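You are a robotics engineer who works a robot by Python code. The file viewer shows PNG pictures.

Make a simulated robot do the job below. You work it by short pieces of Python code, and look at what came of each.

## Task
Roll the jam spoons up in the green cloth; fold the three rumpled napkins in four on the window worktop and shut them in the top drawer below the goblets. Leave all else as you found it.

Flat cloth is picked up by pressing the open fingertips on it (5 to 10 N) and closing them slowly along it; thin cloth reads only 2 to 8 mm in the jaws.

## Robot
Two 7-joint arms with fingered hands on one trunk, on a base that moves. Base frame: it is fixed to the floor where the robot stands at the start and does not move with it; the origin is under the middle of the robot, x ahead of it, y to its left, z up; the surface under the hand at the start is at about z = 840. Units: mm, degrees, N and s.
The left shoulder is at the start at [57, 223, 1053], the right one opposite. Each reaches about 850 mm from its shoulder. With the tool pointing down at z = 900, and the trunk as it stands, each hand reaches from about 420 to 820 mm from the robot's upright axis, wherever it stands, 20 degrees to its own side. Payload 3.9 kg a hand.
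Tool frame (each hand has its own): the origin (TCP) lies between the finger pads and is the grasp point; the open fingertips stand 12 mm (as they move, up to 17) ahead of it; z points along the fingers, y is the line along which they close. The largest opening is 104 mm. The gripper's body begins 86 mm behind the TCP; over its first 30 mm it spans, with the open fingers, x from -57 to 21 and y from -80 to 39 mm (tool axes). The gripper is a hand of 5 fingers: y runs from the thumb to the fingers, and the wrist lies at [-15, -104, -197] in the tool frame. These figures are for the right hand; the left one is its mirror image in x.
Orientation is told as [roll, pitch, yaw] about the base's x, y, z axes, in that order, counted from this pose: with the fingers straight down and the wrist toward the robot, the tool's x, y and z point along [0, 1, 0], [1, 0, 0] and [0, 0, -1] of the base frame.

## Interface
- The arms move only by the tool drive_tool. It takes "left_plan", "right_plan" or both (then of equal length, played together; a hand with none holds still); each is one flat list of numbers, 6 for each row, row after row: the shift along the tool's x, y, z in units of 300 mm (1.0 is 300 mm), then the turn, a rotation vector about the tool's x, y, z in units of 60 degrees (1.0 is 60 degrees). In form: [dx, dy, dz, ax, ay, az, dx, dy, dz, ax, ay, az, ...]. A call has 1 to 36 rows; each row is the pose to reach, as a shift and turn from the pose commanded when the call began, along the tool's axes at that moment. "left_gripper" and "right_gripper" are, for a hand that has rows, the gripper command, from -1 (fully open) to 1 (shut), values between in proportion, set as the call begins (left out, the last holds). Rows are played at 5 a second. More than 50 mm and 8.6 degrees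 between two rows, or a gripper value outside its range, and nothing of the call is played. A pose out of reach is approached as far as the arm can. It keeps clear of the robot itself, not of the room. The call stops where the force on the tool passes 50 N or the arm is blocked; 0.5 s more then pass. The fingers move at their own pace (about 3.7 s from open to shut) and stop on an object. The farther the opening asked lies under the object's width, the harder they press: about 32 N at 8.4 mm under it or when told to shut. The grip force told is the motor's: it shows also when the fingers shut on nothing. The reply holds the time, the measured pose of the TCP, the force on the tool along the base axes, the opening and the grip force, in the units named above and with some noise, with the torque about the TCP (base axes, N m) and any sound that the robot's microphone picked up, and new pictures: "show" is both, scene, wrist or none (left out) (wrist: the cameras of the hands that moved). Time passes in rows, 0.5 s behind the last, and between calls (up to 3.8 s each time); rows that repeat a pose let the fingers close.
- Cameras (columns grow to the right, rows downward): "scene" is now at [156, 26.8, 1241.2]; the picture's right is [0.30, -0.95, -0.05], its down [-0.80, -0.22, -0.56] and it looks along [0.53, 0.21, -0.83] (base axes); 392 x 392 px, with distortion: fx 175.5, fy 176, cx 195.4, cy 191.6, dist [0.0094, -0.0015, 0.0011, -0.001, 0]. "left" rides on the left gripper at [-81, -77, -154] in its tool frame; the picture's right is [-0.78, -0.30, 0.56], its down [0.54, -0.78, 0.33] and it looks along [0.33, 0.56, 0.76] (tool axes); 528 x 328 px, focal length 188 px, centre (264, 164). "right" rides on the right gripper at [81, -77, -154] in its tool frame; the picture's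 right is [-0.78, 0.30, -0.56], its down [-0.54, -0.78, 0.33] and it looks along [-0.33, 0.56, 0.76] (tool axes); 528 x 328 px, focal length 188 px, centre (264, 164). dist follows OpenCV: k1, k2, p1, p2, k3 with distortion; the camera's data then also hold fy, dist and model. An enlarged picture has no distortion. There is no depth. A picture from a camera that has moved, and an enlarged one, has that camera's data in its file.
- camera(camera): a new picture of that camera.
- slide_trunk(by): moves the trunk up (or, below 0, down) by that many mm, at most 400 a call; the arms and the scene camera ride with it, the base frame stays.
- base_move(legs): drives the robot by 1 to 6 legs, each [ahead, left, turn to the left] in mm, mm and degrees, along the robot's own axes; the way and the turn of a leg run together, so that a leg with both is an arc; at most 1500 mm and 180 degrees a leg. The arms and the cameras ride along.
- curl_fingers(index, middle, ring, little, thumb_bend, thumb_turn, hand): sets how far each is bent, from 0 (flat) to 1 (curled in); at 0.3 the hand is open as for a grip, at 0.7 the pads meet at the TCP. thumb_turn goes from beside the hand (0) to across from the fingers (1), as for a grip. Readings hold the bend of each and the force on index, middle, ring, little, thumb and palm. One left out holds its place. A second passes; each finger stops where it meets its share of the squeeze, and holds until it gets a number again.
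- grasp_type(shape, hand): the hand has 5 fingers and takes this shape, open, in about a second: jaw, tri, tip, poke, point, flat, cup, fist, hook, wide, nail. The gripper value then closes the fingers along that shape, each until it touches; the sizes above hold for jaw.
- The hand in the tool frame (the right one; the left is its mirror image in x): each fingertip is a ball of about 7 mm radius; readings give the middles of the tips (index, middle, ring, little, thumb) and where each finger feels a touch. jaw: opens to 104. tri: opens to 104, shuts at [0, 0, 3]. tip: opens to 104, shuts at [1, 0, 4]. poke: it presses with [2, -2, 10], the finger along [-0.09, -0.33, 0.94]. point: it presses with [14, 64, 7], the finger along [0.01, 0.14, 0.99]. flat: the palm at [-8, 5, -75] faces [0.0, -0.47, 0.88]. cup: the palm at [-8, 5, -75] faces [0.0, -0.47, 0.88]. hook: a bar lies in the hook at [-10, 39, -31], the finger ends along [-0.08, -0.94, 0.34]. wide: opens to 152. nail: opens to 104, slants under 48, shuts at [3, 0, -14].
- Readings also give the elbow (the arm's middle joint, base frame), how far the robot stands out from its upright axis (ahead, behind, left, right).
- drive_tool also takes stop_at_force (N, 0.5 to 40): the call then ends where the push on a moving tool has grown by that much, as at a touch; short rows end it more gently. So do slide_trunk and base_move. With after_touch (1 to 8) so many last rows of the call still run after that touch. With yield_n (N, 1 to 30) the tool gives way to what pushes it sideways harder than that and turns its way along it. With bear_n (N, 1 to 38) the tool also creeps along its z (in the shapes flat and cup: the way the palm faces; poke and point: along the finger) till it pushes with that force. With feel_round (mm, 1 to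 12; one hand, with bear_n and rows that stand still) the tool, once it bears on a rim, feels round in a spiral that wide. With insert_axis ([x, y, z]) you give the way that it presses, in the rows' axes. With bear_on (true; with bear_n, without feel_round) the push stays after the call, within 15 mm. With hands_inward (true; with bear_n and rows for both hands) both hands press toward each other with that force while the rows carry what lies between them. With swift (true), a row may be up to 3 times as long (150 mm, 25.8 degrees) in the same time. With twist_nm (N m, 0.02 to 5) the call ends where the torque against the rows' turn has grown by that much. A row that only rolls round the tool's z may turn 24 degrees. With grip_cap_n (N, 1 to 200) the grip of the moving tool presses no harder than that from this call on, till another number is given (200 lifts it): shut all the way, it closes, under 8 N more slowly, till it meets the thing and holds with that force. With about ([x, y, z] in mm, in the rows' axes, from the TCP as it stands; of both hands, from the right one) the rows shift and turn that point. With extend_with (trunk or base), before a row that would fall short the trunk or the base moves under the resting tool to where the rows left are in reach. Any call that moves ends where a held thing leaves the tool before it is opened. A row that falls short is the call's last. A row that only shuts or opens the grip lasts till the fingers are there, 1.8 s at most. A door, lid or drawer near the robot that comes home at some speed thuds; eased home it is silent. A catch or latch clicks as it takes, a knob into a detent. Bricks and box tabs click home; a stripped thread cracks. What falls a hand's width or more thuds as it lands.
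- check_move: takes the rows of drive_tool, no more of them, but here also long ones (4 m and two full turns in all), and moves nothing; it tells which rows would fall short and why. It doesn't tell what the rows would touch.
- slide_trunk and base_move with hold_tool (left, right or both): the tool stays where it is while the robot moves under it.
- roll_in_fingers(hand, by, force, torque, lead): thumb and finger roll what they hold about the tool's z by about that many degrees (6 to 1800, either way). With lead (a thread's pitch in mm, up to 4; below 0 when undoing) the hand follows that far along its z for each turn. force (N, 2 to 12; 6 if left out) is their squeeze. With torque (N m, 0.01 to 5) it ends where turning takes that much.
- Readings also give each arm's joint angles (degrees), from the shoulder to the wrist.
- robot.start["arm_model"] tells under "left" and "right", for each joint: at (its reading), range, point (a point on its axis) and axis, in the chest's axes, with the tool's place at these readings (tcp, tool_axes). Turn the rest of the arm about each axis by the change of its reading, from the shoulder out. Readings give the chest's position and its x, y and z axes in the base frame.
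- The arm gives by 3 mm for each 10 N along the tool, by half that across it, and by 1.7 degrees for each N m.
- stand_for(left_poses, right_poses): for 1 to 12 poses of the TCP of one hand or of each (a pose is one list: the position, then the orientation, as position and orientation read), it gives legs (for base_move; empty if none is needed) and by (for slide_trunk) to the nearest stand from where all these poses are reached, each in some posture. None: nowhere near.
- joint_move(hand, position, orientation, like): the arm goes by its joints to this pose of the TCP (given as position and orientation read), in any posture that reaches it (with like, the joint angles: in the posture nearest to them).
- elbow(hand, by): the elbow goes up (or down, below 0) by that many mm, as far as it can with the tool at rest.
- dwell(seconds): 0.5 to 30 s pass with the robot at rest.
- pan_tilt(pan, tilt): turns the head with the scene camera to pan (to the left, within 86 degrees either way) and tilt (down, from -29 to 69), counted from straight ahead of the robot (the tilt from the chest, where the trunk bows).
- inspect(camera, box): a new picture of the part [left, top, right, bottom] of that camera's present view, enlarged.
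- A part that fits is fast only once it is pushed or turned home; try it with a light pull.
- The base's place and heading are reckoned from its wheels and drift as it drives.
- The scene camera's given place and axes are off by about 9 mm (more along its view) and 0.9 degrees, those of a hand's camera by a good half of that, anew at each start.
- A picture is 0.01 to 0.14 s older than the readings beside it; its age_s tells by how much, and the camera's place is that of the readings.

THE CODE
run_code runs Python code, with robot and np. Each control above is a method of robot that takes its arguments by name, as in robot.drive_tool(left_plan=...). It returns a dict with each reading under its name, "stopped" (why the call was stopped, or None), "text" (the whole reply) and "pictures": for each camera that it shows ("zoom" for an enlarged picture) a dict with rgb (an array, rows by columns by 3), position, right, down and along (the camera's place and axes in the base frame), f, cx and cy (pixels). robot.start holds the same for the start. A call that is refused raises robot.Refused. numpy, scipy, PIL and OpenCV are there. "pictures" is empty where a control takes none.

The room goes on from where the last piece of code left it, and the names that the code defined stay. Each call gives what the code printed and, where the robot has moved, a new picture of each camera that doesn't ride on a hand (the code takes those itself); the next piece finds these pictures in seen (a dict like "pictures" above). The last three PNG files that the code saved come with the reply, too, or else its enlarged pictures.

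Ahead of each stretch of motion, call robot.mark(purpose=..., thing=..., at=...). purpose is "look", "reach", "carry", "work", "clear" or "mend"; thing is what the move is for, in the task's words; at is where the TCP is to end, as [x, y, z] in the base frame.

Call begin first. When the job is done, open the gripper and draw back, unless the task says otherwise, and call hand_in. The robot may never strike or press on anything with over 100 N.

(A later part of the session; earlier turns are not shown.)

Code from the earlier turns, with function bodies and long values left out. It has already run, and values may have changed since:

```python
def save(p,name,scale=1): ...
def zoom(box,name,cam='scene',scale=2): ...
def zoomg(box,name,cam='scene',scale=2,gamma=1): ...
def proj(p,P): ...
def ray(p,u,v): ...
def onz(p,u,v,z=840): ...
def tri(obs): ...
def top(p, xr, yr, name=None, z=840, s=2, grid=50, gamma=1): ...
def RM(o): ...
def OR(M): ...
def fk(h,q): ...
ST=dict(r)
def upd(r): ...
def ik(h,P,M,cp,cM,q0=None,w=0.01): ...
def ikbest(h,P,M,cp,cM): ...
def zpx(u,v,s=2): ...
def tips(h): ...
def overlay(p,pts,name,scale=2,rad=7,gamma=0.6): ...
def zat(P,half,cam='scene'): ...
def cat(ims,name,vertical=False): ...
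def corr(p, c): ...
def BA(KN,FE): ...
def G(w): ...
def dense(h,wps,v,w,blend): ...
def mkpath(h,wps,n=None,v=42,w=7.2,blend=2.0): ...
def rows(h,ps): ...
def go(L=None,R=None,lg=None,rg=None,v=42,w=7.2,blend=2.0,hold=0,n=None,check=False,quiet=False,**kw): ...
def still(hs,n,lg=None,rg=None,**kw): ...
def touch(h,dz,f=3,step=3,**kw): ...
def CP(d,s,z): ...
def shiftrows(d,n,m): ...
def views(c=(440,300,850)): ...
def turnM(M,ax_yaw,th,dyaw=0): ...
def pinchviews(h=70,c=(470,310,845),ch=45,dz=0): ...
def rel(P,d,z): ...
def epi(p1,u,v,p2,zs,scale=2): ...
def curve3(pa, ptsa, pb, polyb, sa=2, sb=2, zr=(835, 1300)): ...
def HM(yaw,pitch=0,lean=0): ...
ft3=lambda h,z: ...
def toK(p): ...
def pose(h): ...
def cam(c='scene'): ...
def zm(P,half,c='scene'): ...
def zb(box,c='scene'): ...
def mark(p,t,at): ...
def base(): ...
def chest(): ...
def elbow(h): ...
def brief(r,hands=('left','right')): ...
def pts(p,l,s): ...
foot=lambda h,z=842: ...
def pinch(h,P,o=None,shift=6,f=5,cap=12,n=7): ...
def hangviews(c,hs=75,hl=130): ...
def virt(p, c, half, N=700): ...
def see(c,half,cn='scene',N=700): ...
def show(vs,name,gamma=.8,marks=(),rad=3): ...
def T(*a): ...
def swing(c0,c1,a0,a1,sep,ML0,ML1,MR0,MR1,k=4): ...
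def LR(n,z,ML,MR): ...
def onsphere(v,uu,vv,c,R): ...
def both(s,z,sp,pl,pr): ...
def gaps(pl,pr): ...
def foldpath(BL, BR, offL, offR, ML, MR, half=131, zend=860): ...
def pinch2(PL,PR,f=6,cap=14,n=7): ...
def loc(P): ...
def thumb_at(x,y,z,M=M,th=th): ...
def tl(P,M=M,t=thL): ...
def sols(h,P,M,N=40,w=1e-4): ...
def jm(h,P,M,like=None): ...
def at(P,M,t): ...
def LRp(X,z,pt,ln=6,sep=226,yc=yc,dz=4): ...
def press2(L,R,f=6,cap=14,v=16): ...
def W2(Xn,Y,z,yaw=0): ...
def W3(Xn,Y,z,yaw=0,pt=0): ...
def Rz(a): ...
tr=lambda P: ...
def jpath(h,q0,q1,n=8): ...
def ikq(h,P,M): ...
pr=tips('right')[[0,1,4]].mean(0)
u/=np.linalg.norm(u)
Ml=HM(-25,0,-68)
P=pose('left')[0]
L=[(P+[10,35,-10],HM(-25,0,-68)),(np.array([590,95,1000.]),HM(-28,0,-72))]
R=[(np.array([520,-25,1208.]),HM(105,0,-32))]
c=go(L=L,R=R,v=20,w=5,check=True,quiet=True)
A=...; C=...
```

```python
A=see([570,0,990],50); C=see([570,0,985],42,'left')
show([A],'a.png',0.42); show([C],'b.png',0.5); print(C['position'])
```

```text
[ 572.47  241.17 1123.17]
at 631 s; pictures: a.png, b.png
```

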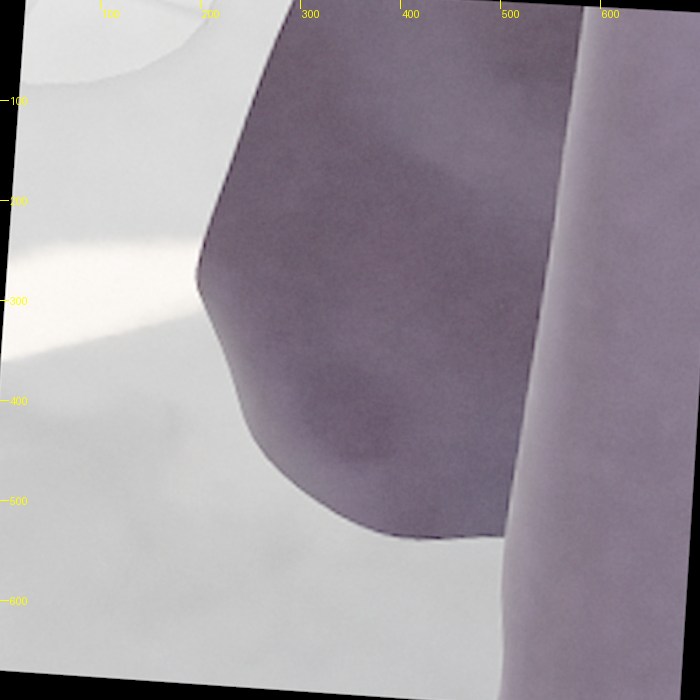

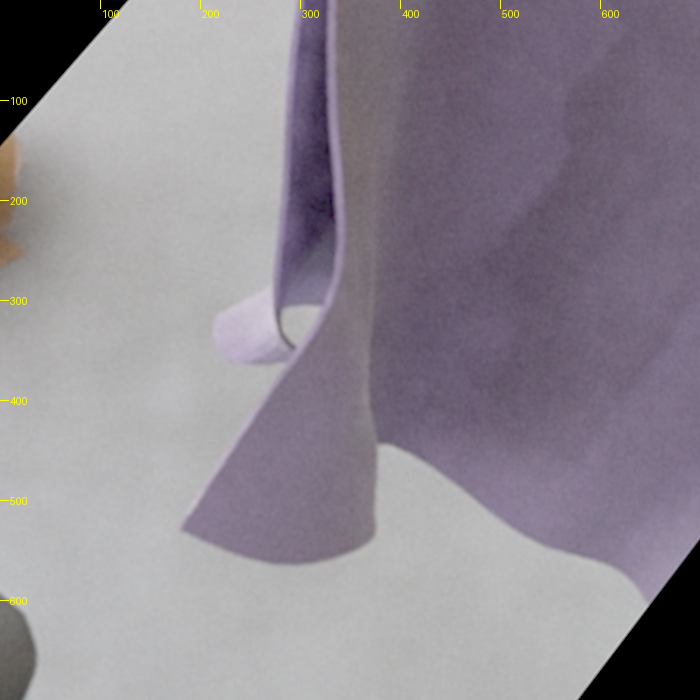

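```python
ee=curve3(A,[(290,0),(245,120),(215,215),(198,270)],C,[(328,-100),(330,0),(331,100),(337,170),(341,240),(330,300),(260,410),(180,530)],1,1,(940,1060))
for P_,e_ in ee: print('side',P_.round(1),round(float(e_),1))
ee=curve3(A,[(255,440),(290,482),(330,512),(410,540),(500,536)],C,[(180,530),(235,555),(290,565),(340,555),(375,537),(378,445),(420,458),(530,540)],1,1,(930,1060))
for P_,e_ in ee: print('bottom',P_.round(1),round(float(e_),1))
pr=tips('right')[[0,1,4]].mean(0)
for q in [(180,530),(290,565),(335,470),(295,350)]:
    print(q,[ (onz(C,*q,z).round(),round(np.linalg.norm(onz(C,*q,z)-pr))) for z in (960,970,980)])
```

```text
side [ 575.7    7.7 1048.6] 57.3
side [ 572.2   14.1 1031.1] 0.7
side [ 571.2   18.6 1015.1] 1.4
side [ 572.3   21.2 1004.1] 1.1
bottom [563.5  13.9 979. ] 0.7
bottom [567.    8.9 966.9] 0.4
bottom [568.9   2.9 958.5] 0.2
bottom [558.7  -8.2 962.4] 0.4
bottom [564.1 -21.9 957. ] 0.4
(180, 530) [(array([591.,   1., 960.]), 255), (array([590.,  16., 970.]), 248), (array([589.,  31., 980.]), 241)]
(290, 565) [(array([577.,   9., 960.]), 253), (array([577.,  23., 970.]), 246), (array([577.,  38., 980.]), 239)]
(335, 470) [(array([572., -12., 960.]), 250), (array([572.,   3., 970.]), 241), (array([572.,  19., 980.]), 234)]
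(295, 350) [(array([577., -44., 960.]), 251), (array([577., -26., 970.]), 241), (array([577.,  -9., 980.]), 232)]
at 631 s; pictures: none, as the robot has not moved
```

```python
Ml=HM(-17,0,-80); Pq=np.array([573,6.5,975.]); Pp=Pq-Ml[:,2]*4
mark('mend','purple napkin',list(Pp))
L=[(Pp-Ml[:,2]*45,Ml),(Pp,Ml)]
c=go(L=L,v=16,check=True,quiet=True)
if 'every row' in c['text']:
    r=go(L=L,v=16,lg=G(38))
    C=see(Pp,45,'left'); A=see(Pp,60)
    show([C,A],'a.png',0.5)
    print(tips('left'))
```

```text
8 rows; every row is in reach
left fingertips at the last pose, as now bent (base frame): [[-86.0, 583.0, 984.0], [-90.0, 584.0, 966.0], [-154.0, 568.0, 961.0], [-162.0, 568.0, 951.0], [-95.0, 547.0, 975.0]]
t 632.8 stopped: None
  left [573.74  10.2  975.6 ] [-80.2   0.2 -17.1] F [-0.3  -1.37  0.5 ] w 35.4 gf 0.0 gap 54.6 elbow [290. 413. 968.]
[[597.26  -2.58 984.44]
 [598.33   0.45 966.42]
 [584.65  69.3  960.77]
 [586.01  76.88 950.62]
 [546.59  15.78 975.75]]
at 633 s; pictures: scene, a.png
```

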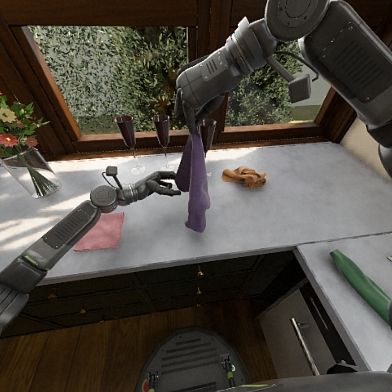

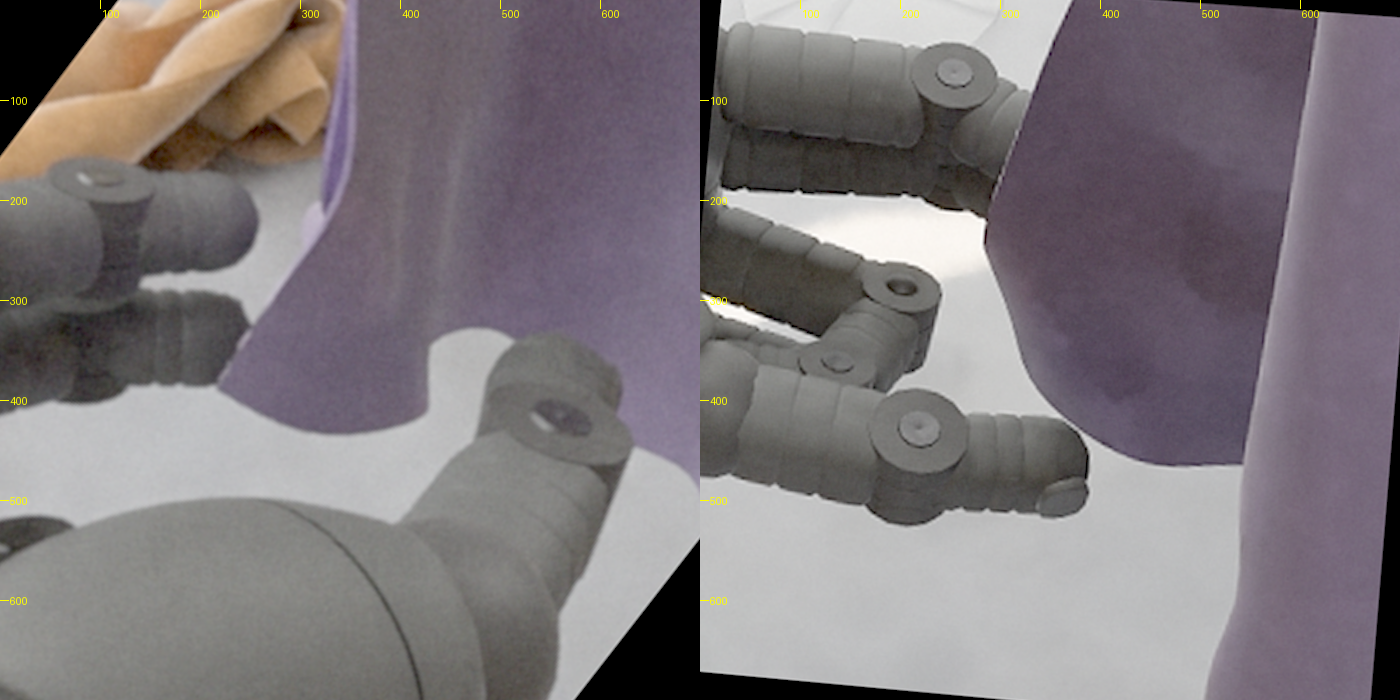

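```python
r=go(L=[(Pp+[0,0,2.5],Ml)],n=2,hold=5,lg=1,grip_cap_n=12)
C=see(Pp,45,'left')
pr=tips('right')[[0,1,4]].mean(0); plc=tips('left')[[0,1,4]].mean(0); print(np.linalg.norm(plc-pr))
mark('mend','purple napkin',[570,95,1030])
L=[(np.array([572,95,1030.]),HM(-15,0,-55))]
r=go(L=L,v=20,hold=1)
A=see([540,10,1020],190); C2=see([560,40,1000],110,'left')
show([C,C2],'a.png',0.5); show([A],'b.png',0.55)
```

```text
t 638.7 stopped: None
  left [574.    10.56 978.4 ] [-79.6  -0.1 -17.1] F [-0.2  -1.38  0.4 ] w 0.0 gf 10.8 gap 15.3 elbow [292. 415. 970.]
233.65486912864858
t 640.7 stopped: None
  left [ 572.1    95.55 1030.2 ] [-55.1   0.1 -15. ] F [-0.27 -1.17  0.2 ] w 0.0 gf 12.4 gap 12.7 elbow [ 294.  488. 1074.]
at 641 s; pictures: scene, a.png, b.png
```

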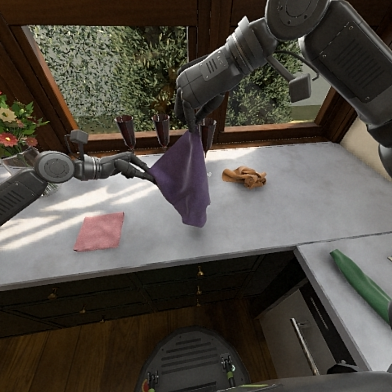

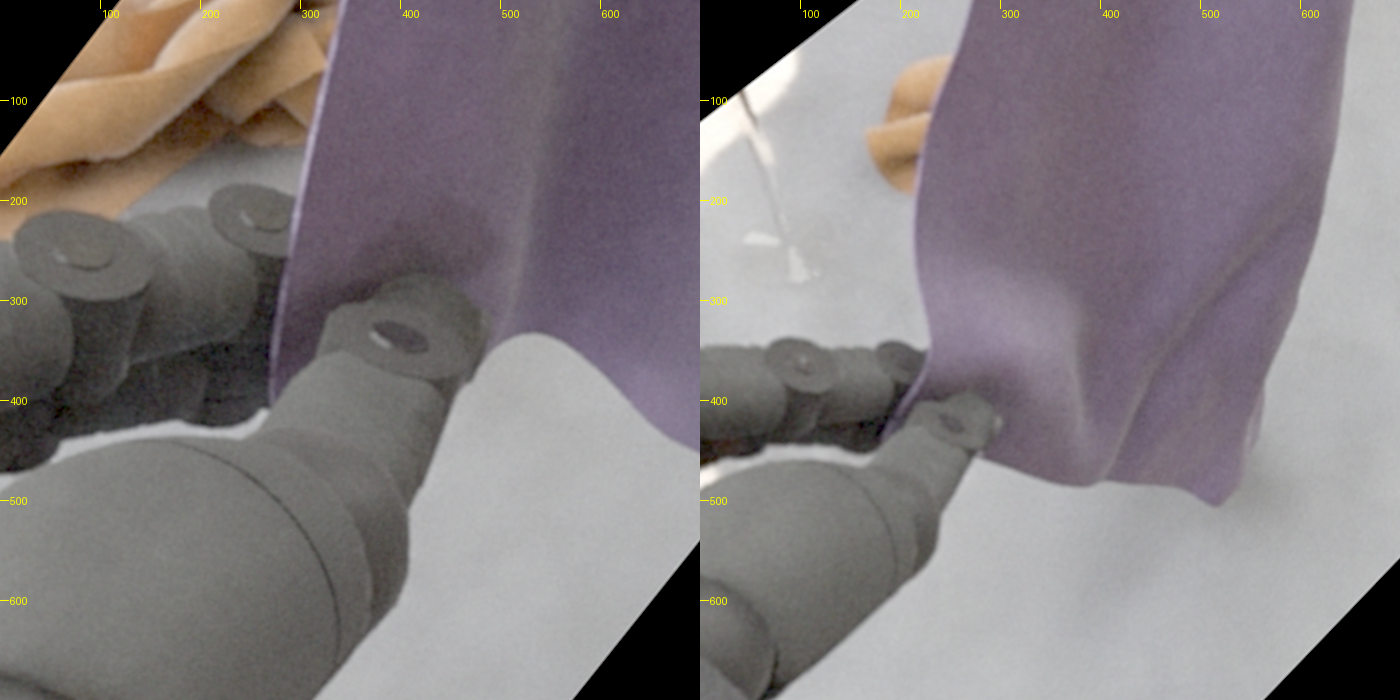

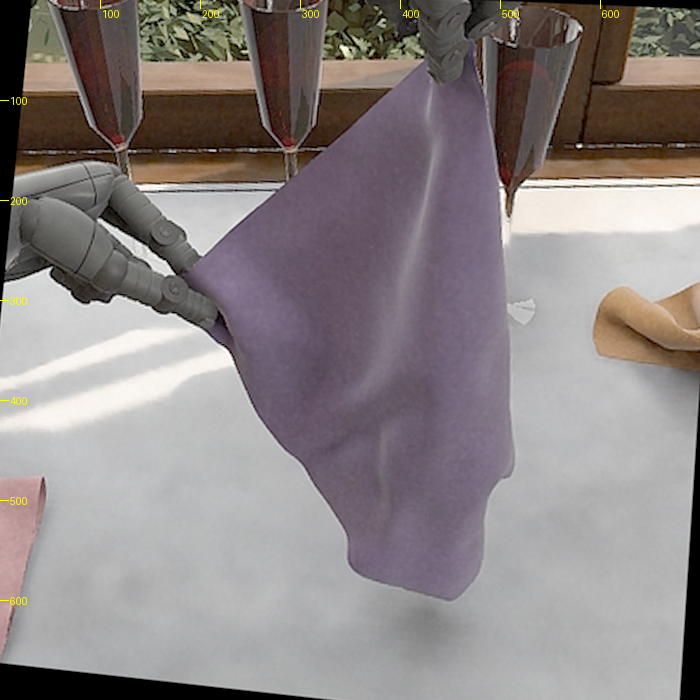

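```python
mark('mend','purple napkin',[540,-82,1125])
L=[(np.array([560,135,1075.]),HM(-8,0,-32)),(np.array([540,148,1125.]),HM(0,0,-8))]
R=[(np.array([528,-62,1170.]),HM(98,-20,-18)),(np.array([540,-82,1125.]),HM(88,-40,0))]
c=go(L=L,R=R,v=22,check=True,quiet=True)
pl_,pr_=mkpath('left',L,n=12),mkpath('right',R,n=12)
print([round(np.linalg.norm((a[0]+4*a[1][:,2])-(b[0]+4*b[1][:,2]))) for a,b in zip(pl_,pr_)])
if 'every row' in c['text']:
    r=go(L=L,R=R,v=22,hold=2,stop_at_force=8)
    A=see([540,30,1000],200); show([A],'a.png',0.55); show([cam('left'),cam('right')],'b.png',0.6)
    print(np.linalg.norm(tips('left')[[0,1,4]].mean(0)-tips('right')[[0,1,4]].mean(0)))
else: print(c['text'])
```

```text
9 rows; every row is in reach
left fingertips at the last pose, as now bent (base frame): [[-216.0, 517.0, 1122.0], [-232.0, 514.0, 1118.0], [-258.0, 503.0, 1185.0], [-271.0, 499.0, 1188.0], [-223.0, 507.0, 1120.0]]
right fingertips at the last pose, as now bent (base frame): [[-1.0, 535.0, 1124.0], [-1.0, 555.0, 1123.0], [44.0, 576.0, 1173.0], [47.0, 589.0, 1176.0], [1.0, 545.0, 1123.0]]
[216, 213, 210, 210, 212, 214, 215, 216, 218, 222, 226, 227]
t 647.0 stopped: None
  left [ 539.96  147.61 1124.6 ] [-7.9  0.  -0. ] F [-0.63 -0.82 -0.2 ] w 0.0 gf 11.7 gap 12.7 elbow [ 333.  455. 1212.]
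  right [ 540.7   -82.17 1125.9 ] [ -0.5 -39.8  88.2] F [0.24 0.27 0.  ] w 0.0 gf 23.7 gap 10.8 elbow [ 292. -417. 1108.]
224.93295721073864
at 647 s; pictures: scene, a.png, b.png
```

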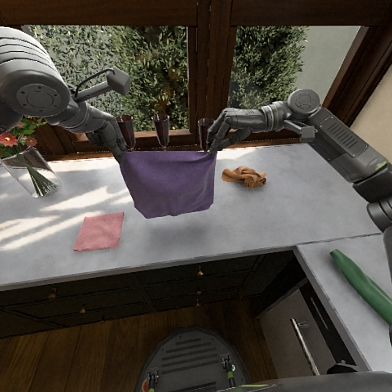

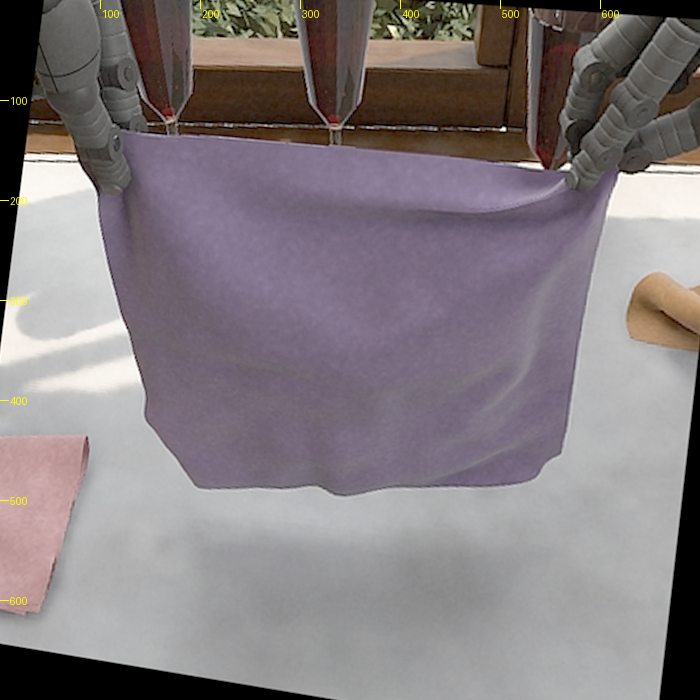

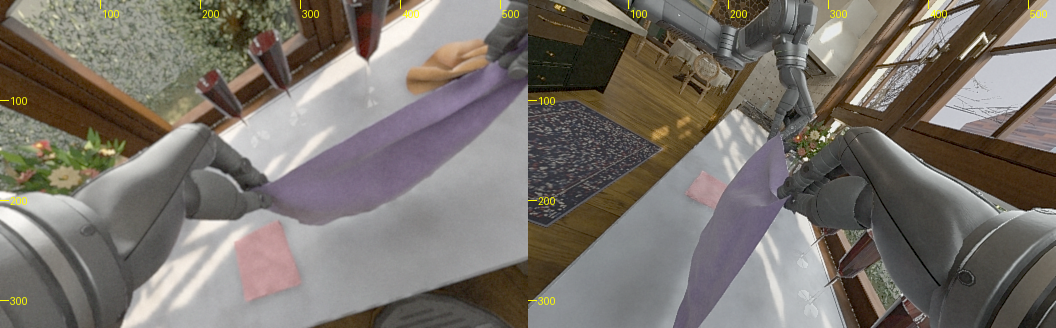

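```python
def Wp(X,z,ptl,ptr,yl=166,yr=-68):
    return (np.array([X,yl,z]),HM(0,ptl,-8)),(np.array([X,yr,z+1.]),HM(88,ptr,0))
W=[Wp(372,1125,24,-40),Wp(358,1030,26,-40),Wp(460,975,24,-38),Wp(590,895,18,-32),Wp(664,862,12,-28)]
L=[w[0] for w in W]; R=[w[1] for w in W]
c=go(L=L,R=R,v=30,check=True)
pl_,pr_=mkpath('left',L,n=12),mkpath('right',R,n=12)
print([round(np.linalg.norm((a[0]+4*a[1][:,2])-(b[0]+4*b[1][:,2]))) for a,b in zip(pl_,pr_)])
print(ST['stands out'])
```

```text
23 rows; every row is in reach
left fingertips at the last pose, as now bent (base frame): [[-251.0, 637.0, 859.0], [-267.0, 633.0, 856.0], [-296.0, 637.0, 922.0], [-308.0, 633.0, 926.0], [-258.0, 627.0, 859.0]]
right fingertips at the last pose, as now bent (base frame): [[-33.0, 654.0, 860.0], [-32.0, 674.0, 860.0], [1.0, 694.0, 918.0], [2.0, 707.0, 922.0], [-31.0, 665.0, 859.0]]
[227, 229, 230, 231, 231, 231, 231, 231, 231, 231, 232, 232]
[560.0, 380.0, 490.0, 530.0]
at 647 s; pictures: scene
```

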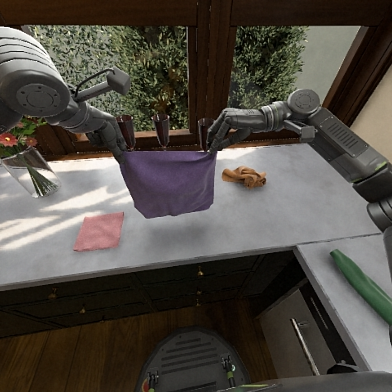

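```python
mark('work','purple napkin',[664,-68,863])
r=go(L=L,R=R,v=30)
A=see([540,50,850],210); show([A],'a.png',0.6); show([cam('left'),cam('right')],'b.png',0.6)
print(ST['right_joint angles'],ST['left_joint angles'])
```

```text
t 652.9 stopped: None
  left [664.19 164.74 861.7 ] [-8.4 12.  -0.1] F [-0.43 -1.55  0.  ] w 0.0 gf 12.1 gap 11.6 elbow [ 364.  399. 1095.]
  right [663.49 -67.25 861.5 ] [  0.1 -28.2  88.3] F [0.09 1.3  0.3 ] w 0.0 gf 23.9 gap 10.8 elbow [ 378. -234. 1065.]
[74.1, 11.5, -64.9, 13.1, 131.4, -83.1, -101.4] [79.5, 28.5, -83.0, 70.9, 65.7, -63.6, 49.5]
at 653 s; pictures: scene, a.png, b.png
```

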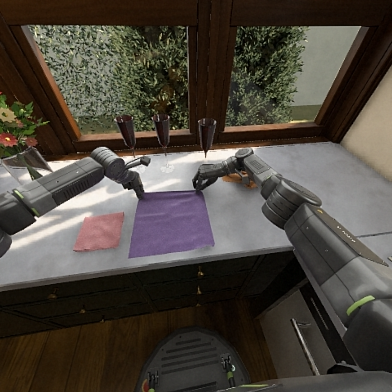

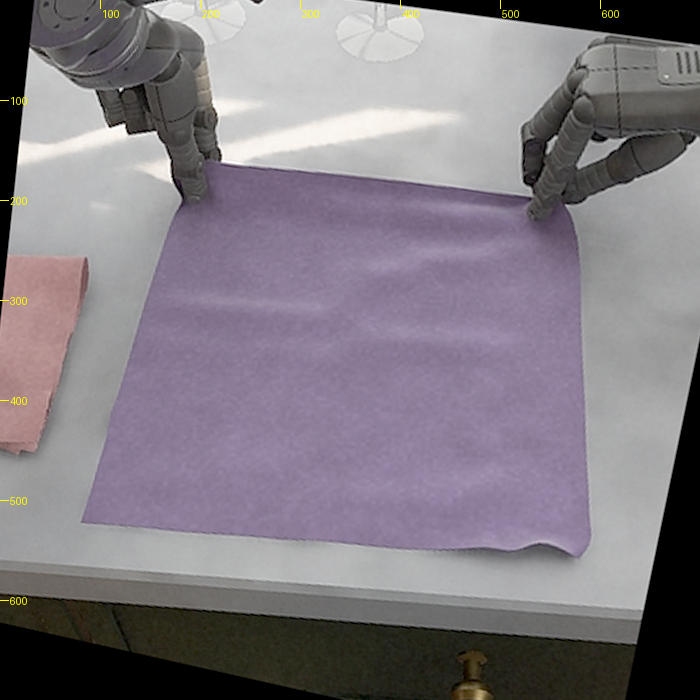

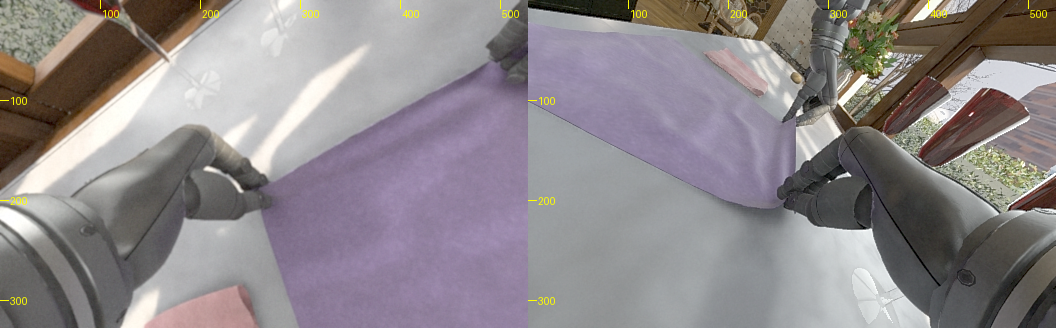

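```python
mark('clear','purple napkin',[660,-85,900])
pl,Ml=pose('left'); pr,Mr=pose('right')
r=go(L=[(pl+[8,0,-1],None)],R=[(pr+[0,-8,-1],None)],n=4,lg=G(18),rg=G(18))
mark('reach','purple napkin',[549,-70,905])
L=[(pl+[8,0,38],HM(0,8,-8)),(np.array([600,168,910.]),HM(0,2,-4)),(np.array([549,168,900.]),HM(0,0,-3))]
R=[(pr+[-4,-20,38],HM(84,-24,0)),(np.array([600,-85,915.]),HM(45,-8,2)),(np.array([549,-70,900.]),HM(0,0,3))]
c=go(L=L,R=R,v=26,check=True,quiet=True)
if 'every row' in c['text']:
    r=go(L=L,R=R,v=26,lg=G(32),rg=G(32))
    p=cam('scene'); top(p,(390,720),(-130,230),'a.png',841,2.4,20,0.7)
    l=cam('left'); top(l,(390,720),(-130,230),'b.png',841,2.4,20,0.7)
    r_=cam('right'); top(r_,(390,720),(-130,230),'c.png',841,2.4,20,0.7)
else: print(c['text'])
```

```text
t 655.1 stopped: None
  left [672.48 165.44 860.3 ] [-8.5 12.  -0.1] F [-0.89 -0.58  0.1 ] w 18.9 gf 0.0 gap 34.3 elbow [ 367.  392. 1095.]
  right [663.11 -74.67 860.7 ] [  0.1 -28.1  88.2] F [0.21 0.07 0.1 ] w 18.1 gf 0.1 gap 34.8 elbow [ 383. -214. 1075.]
16 rows; every row is in reach
left fingertips at the last pose, as now bent (base frame): [[-240.0, 536.0, 897.0], [-257.0, 533.0, 896.0], [-273.0, 507.0, 954.0], [-285.0, 505.0, 960.0], [-244.0, 502.0, 897.0]]
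right fingertips at the last pose, as now bent (base frame): [[-22.0, 568.0, 897.0], [-4.0, 570.0, 896.0], [18.0, 550.0, 954.0], [30.0, 551.0, 961.0], [-8.0, 536.0, 898.0]]
t 659.5 stopped: None
  left [548.49 167.77 900.1 ] [-3.  -0.2  0.2] F [-0.7 -0.6  0.2] w 32.1 gf 0.0 gap 48.5 elbow [ 321.  470. 1109.]
  right [548.88 -70.54 901.2 ] [ 3.  0. -0.] F [ 0.58 -0.19  0.5 ] w 31.1 gf 0.0 gap 47.5 elbow [ 333. -376. 1133.]
at 659 s; pictures: scene, a.png, b.png, c.png
```

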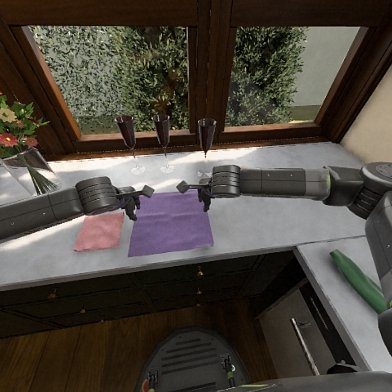

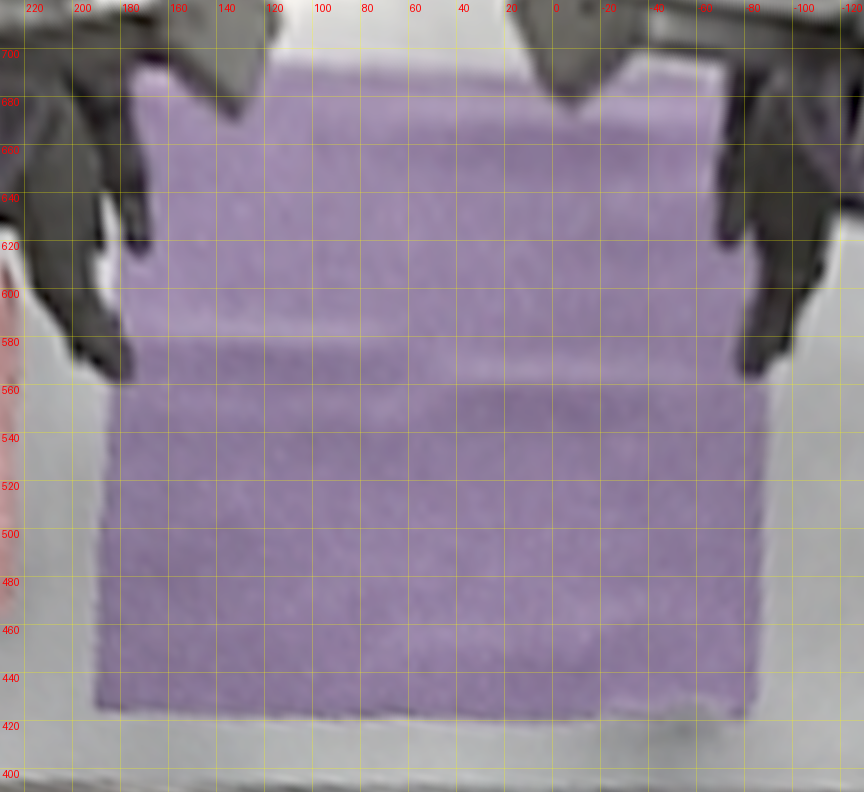

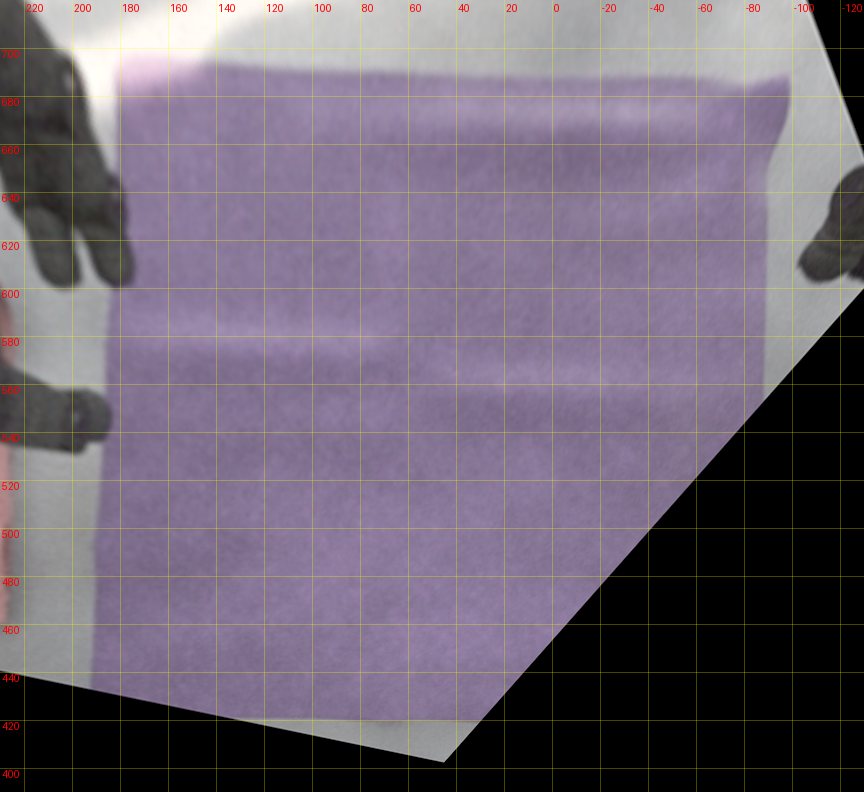

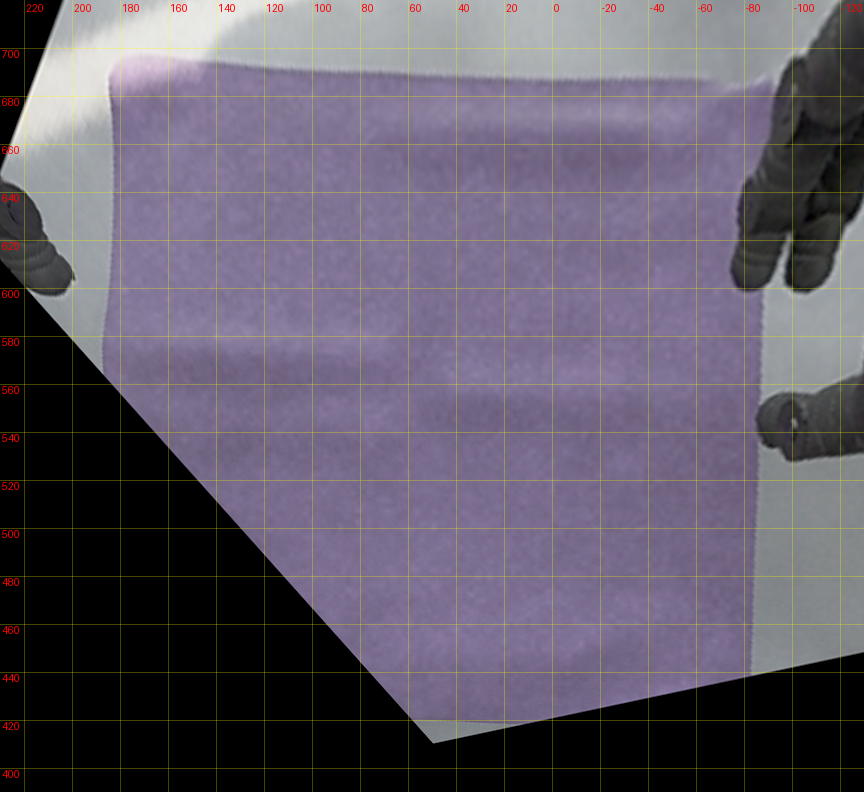

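```python
PL=np.array([559,168,854.5]); PR=np.array([553,-68,854.5])
mark('reach','purple napkin',list(PR))
L=[(PL+[0,0,18],HM(-1.5,0,-2)),(PL,HM(-1.5,0,-2))]; R=[(PR+[0,0,18],HM(-1.5,0,2)),(PR,HM(-1.5,0,2))]
r=press2(L,R,6,14)
F=see(PL,50,'left'); B=see(PR,50,'right'); show([F,B],'b.png',0.6)
mark('work','purple napkin',[520,-110,1000])
L=[(PL+[-3,-3,40],HM(0,0,-4)),(np.array([520,124,1000.]),HM(0,3,-6))]
R=[(PR+[3,0,40],HM(0,0,4)),(np.array([520,-110,1000.]),HM(0,3,6))]
c=go(L=L,R=R,v=26,check=True,quiet=True)
if 'every row' in c['text']:
    r=go(L=L,R=R,v=26,hold=1)
    A=see([520,10,920],190); show([A],'a.png',0.6)
    F=see([520,-70,900],110,'left'); B=see([520,90,900],110,'right'); show([F,B],'c.png',0.6)
```

```text
t 661.6 stopped: None
  left [559.02 167.84 852.6 ] [-1.9 -0.3 -1.6] F [-0.34 -0.25  6.1 ] w 32.4 gf 0.0 gap 48.5 elbow [ 322.  463. 1087.]
  right [552.73 -67.06 852.1 ] [ 2.1  0.  -1.6] F [ 0.52 -1.29  7.1 ] w 31.6 gf 0.0 gap 47.5 elbow [ 338. -362. 1110.]
t 665.4 stopped: None
  left [559.26 166.79 853.2 ] [-2.  -0.1 -1.7] F [-0.89 -1.89  5.3 ] w 0.0 gf 14.2 gap 10.7 elbow [ 323.  462. 1087.]
  right [552.58 -66.74 852.7 ] [ 2.1  0.1 -1.6] F [0.03 0.2  7.5 ] w 0.0 gf 14.1 gap 14.7 elbow [ 338. -362. 1109.]
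9 rows; every row is in reach
left fingertips at the last pose, as now bent (base frame): [[-189.0, 499.0, 993.0], [-209.0, 496.0, 991.0], [-230.0, 491.0, 1059.0], [-243.0, 489.0, 1063.0], [-199.0, 495.0, 993.0]]
right fingertips at the last pose, as now bent (base frame): [[25.0, 533.0, 992.0], [40.0, 536.0, 991.0], [66.0, 535.0, 1060.0], [77.0, 535.0, 1064.0], [35.0, 522.0, 993.0]]
t 668.3 stopped: None
  left [520.33 124.22 996.3 ] [-5.9  3.1  0.2] F [-0.4  -0.65  0.  ] w 0.0 gf 3.0 gap 11.9 elbow [ 344.  447. 1147.]
  right [ 520.27 -110.99  996.4 ] [ 5.8  2.9 -0. ] F [ 0.37 -0.26  0.  ] w 0.0 gf 13.7 gap 13.9 elbow [ 296. -419. 1176.]
at 668 s; pictures: scene, b.png, a.png, c.png
```

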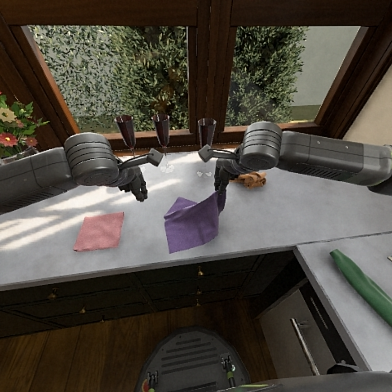

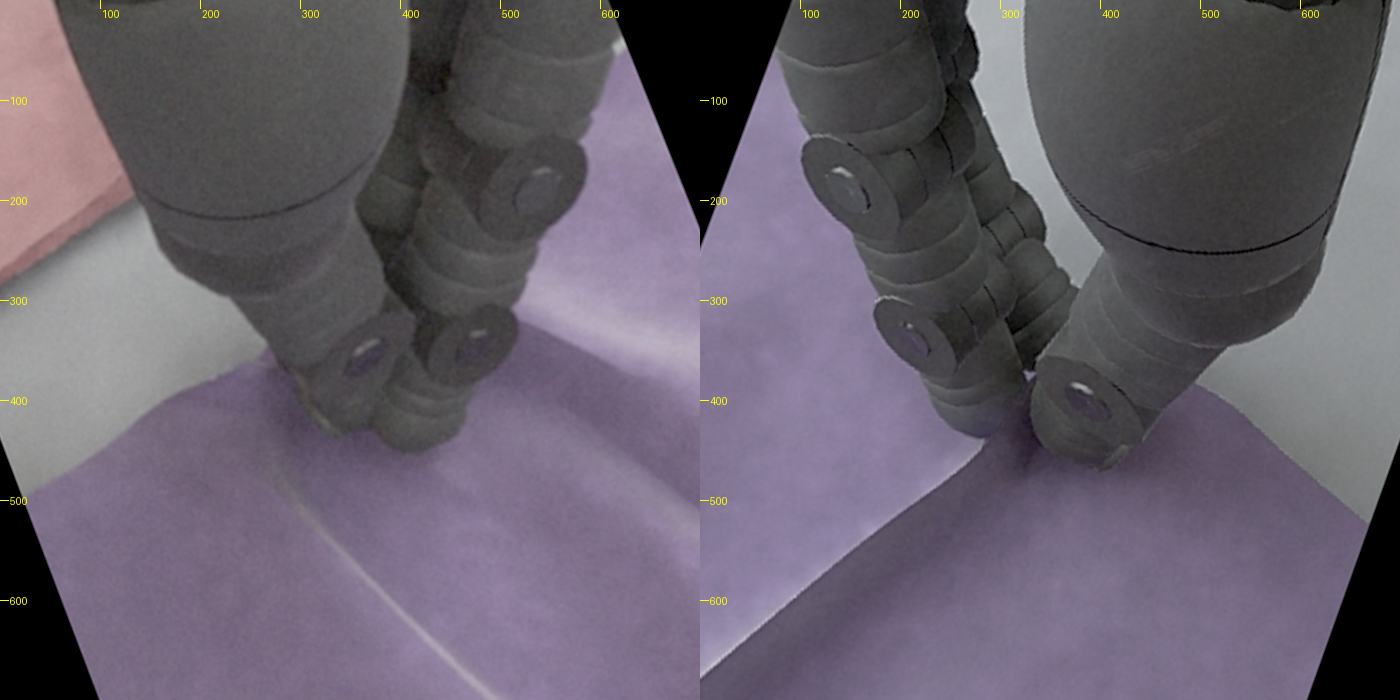

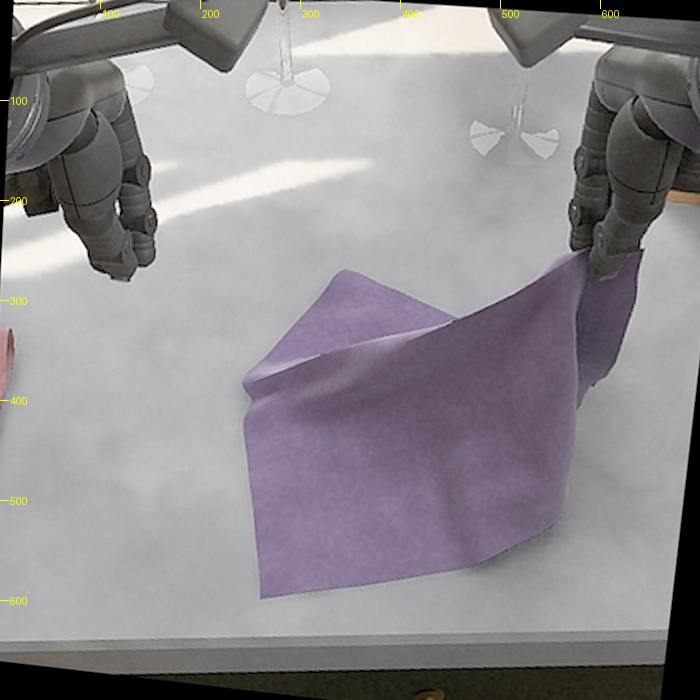

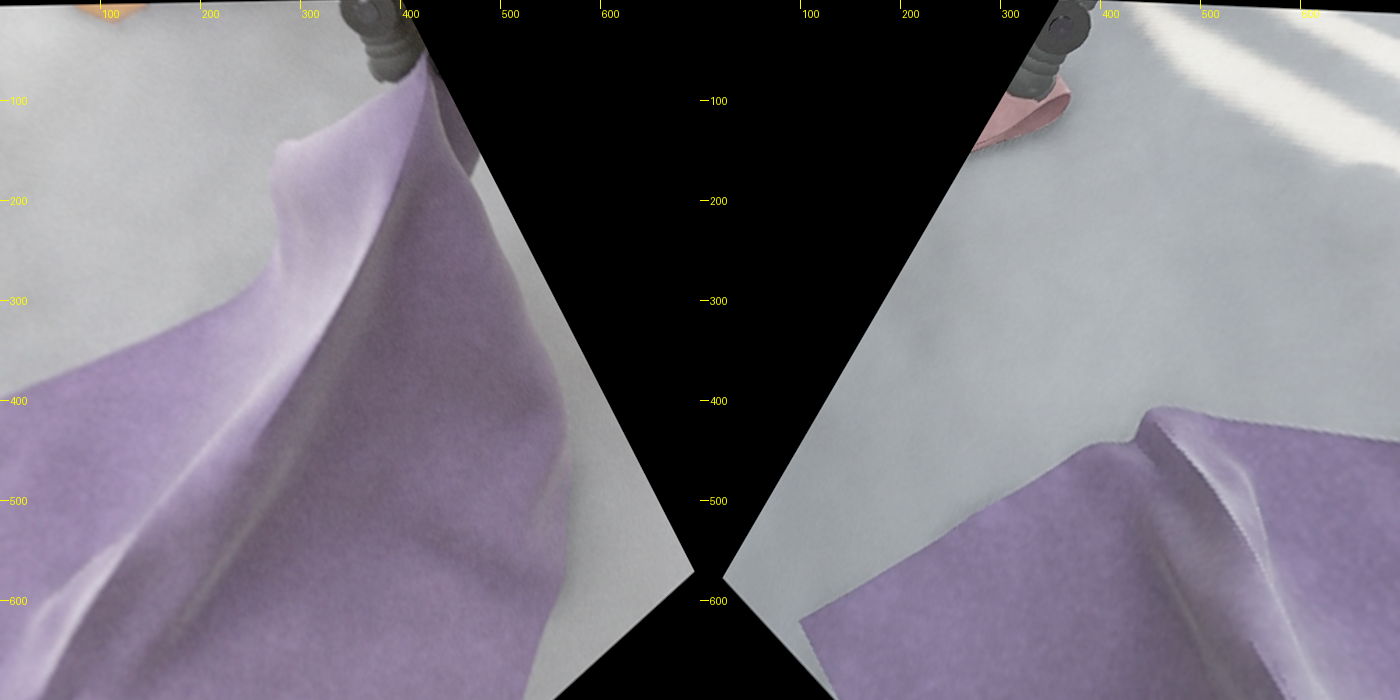

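```python
A=see([530,60,850],130); F=see([530,60,850],130,'left'); B=see([530,60,850],130,'right')
show([A],'a.png',0.6); show([F],'b.png',0.6); show([B],'c.png',0.6)
```

```text
at 668 s; pictures: a.png, b.png, c.png
```

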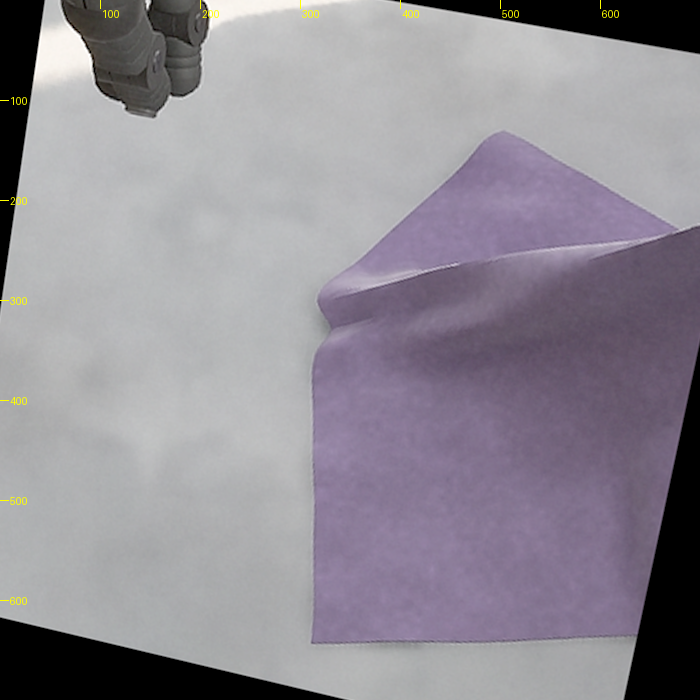

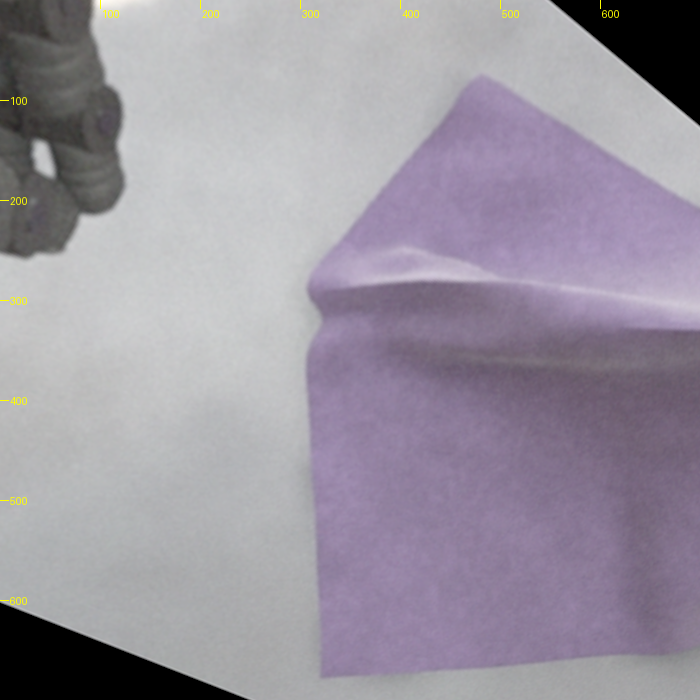

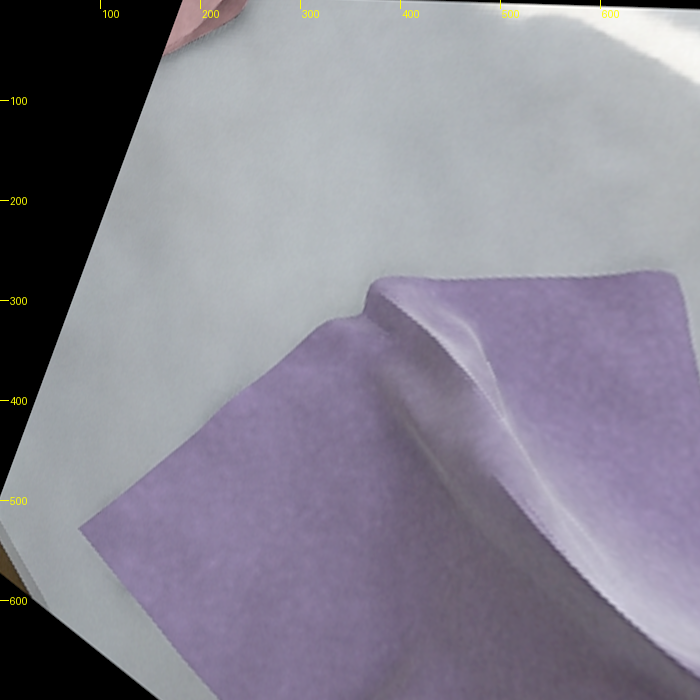

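```python
pts_={'near':T((F,321,678),(B,78,528)),'hump':T((F,308,360),(B,330,320)),'valley':T((F,322,315),(B,365,314)),'crest':T((F,308,286),(B,378,280)),'foot':T((F,345,240),(B,440,280)),'far':T((F,482,74),(B,672,272)),
 'crest20':T((F,370,284),(B,420,322)),'crest40':T((F,430,281),(B,465,368))}
for k,(P_,e_) in pts_.items(): print(k,P_.round(1),e_)
ks=['near','hump','valley','crest','foot','far']
print([round(np.linalg.norm(pts_[a][0]-pts_[b][0])) for a,b in zip(ks,ks[1:])])
print(curve3(F,[(335,287),(370,284),(400,282),(430,281),(470,281)],B,[(378,280),(395,302),(420,322),(465,368),(500,410),(540,470)],1,1,(838,900)))
```

```text
near [414.8  63.5 845. ] [0.3 0.3]
hump [529.3  75.4 845.7] [3. 3.]
valley [545.8  71.5 841. ] [0.2 0.2]
crest [555.5  77.2 848.6] [0.9 0.9]
foot [576.3  64.3 845. ] [0.8 0.8]
far [649.5  12.5 849.2] [0.3 0.3]
crest20 [557.6  53.7 848.4] [0.9 0.9]
crest40 [561.7  30.4 843. ] [0.6 0.6]
[115, 18, 14, 25, 90]
[(array([555.77,  66.99, 845.42]), np.float64(3.1)), (array([544.6 ,  53.83, 882.62]), np.float64(0.3)), (array([540.28,  44.35, 898.29]), np.float64(0.1)), (array([540.69,  34.85, 899.55]), np.float64(2.1)), (array([563.59,  14.33, 838.38]), np.float64(0.4))]
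at 668 s; pictures: none, as the robot has not moved
```

```python
PL=np.array([544,52,854.5]); Ml=HM(-4,0,-3)
mark('mend','purple napkin',list(PL))
L=[(np.array([540,70,910.]),Ml),(PL+[0,0,22],Ml),(PL,Ml)]
c=go(L=L,v=24,check=True,quiet=True)
if 'every row' in c['text']:
    r=go(L=L,v=24,lg=G(40))
    r=still(['left'],3,bear_n=6)
    F=see(PL,55,'left')
    print(tips('left'))
    r=still(['left'],8,lg=1,bear_n=6,grip_cap_n=14)
    F2=see(PL,55,'left'); show([F,F2],'b.png',0.6)
    A=see([530,30,860],130); show([A],'a.png',0.6)
    print(tips('left'))
else: print(c['text'])
```

```text
9 rows; every row is in reach
left fingertips at the last pose, as now bent (base frame): [[-123.0, 535.0, 851.0], [-142.0, 533.0, 850.0], [-159.0, 522.0, 913.0], [-170.0, 519.0, 918.0], [-131.0, 526.0, 852.0]]
t 670.6 stopped: None
  left [543.64  52.75 854.  ] [-2.9  0.2 -4.3] F [-0.67 -0.41  0.2 ] w 40.2 gf 0.0 gap 55.9 elbow [ 367.  379. 1077.]
t 671.8 stopped: None
  left [544.46  52.12 852.6 ] [-3.  -0.1 -4.3] F [-0.92 -0.07  6.4 ] w 40.5 gf 0.1 gap 55.9 elbow [ 367.  378. 1075.]
[[570.67  40.55 849.54]
 [572.36  59.07 848.97]
 [539.22  81.09 907.07]
 [539.38  92.74 911.17]
 [516.56  54.46 849.43]]
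t 675.5 stopped: None
  left [544.13  51.97 853.  ] [-3.   0.1 -4.3] F [-1.81 -0.64  5.9 ] w 0.0 gf 14.0 gap 13.9 elbow [ 367.  378. 1075.]
  >> left_touch: [-, [12.2, 3.4, 12.3], -, -, [-2.5, -12.3, 12.8]]
[[542.14  41.53 850.25]
 [549.27  59.07 848.29]
 [541.4   80.86 917.3 ]
 [541.43  93.23 921.56]
 [535.2   53.41 848.57]]
at 676 s; pictures: scene, b.png, a.png
```

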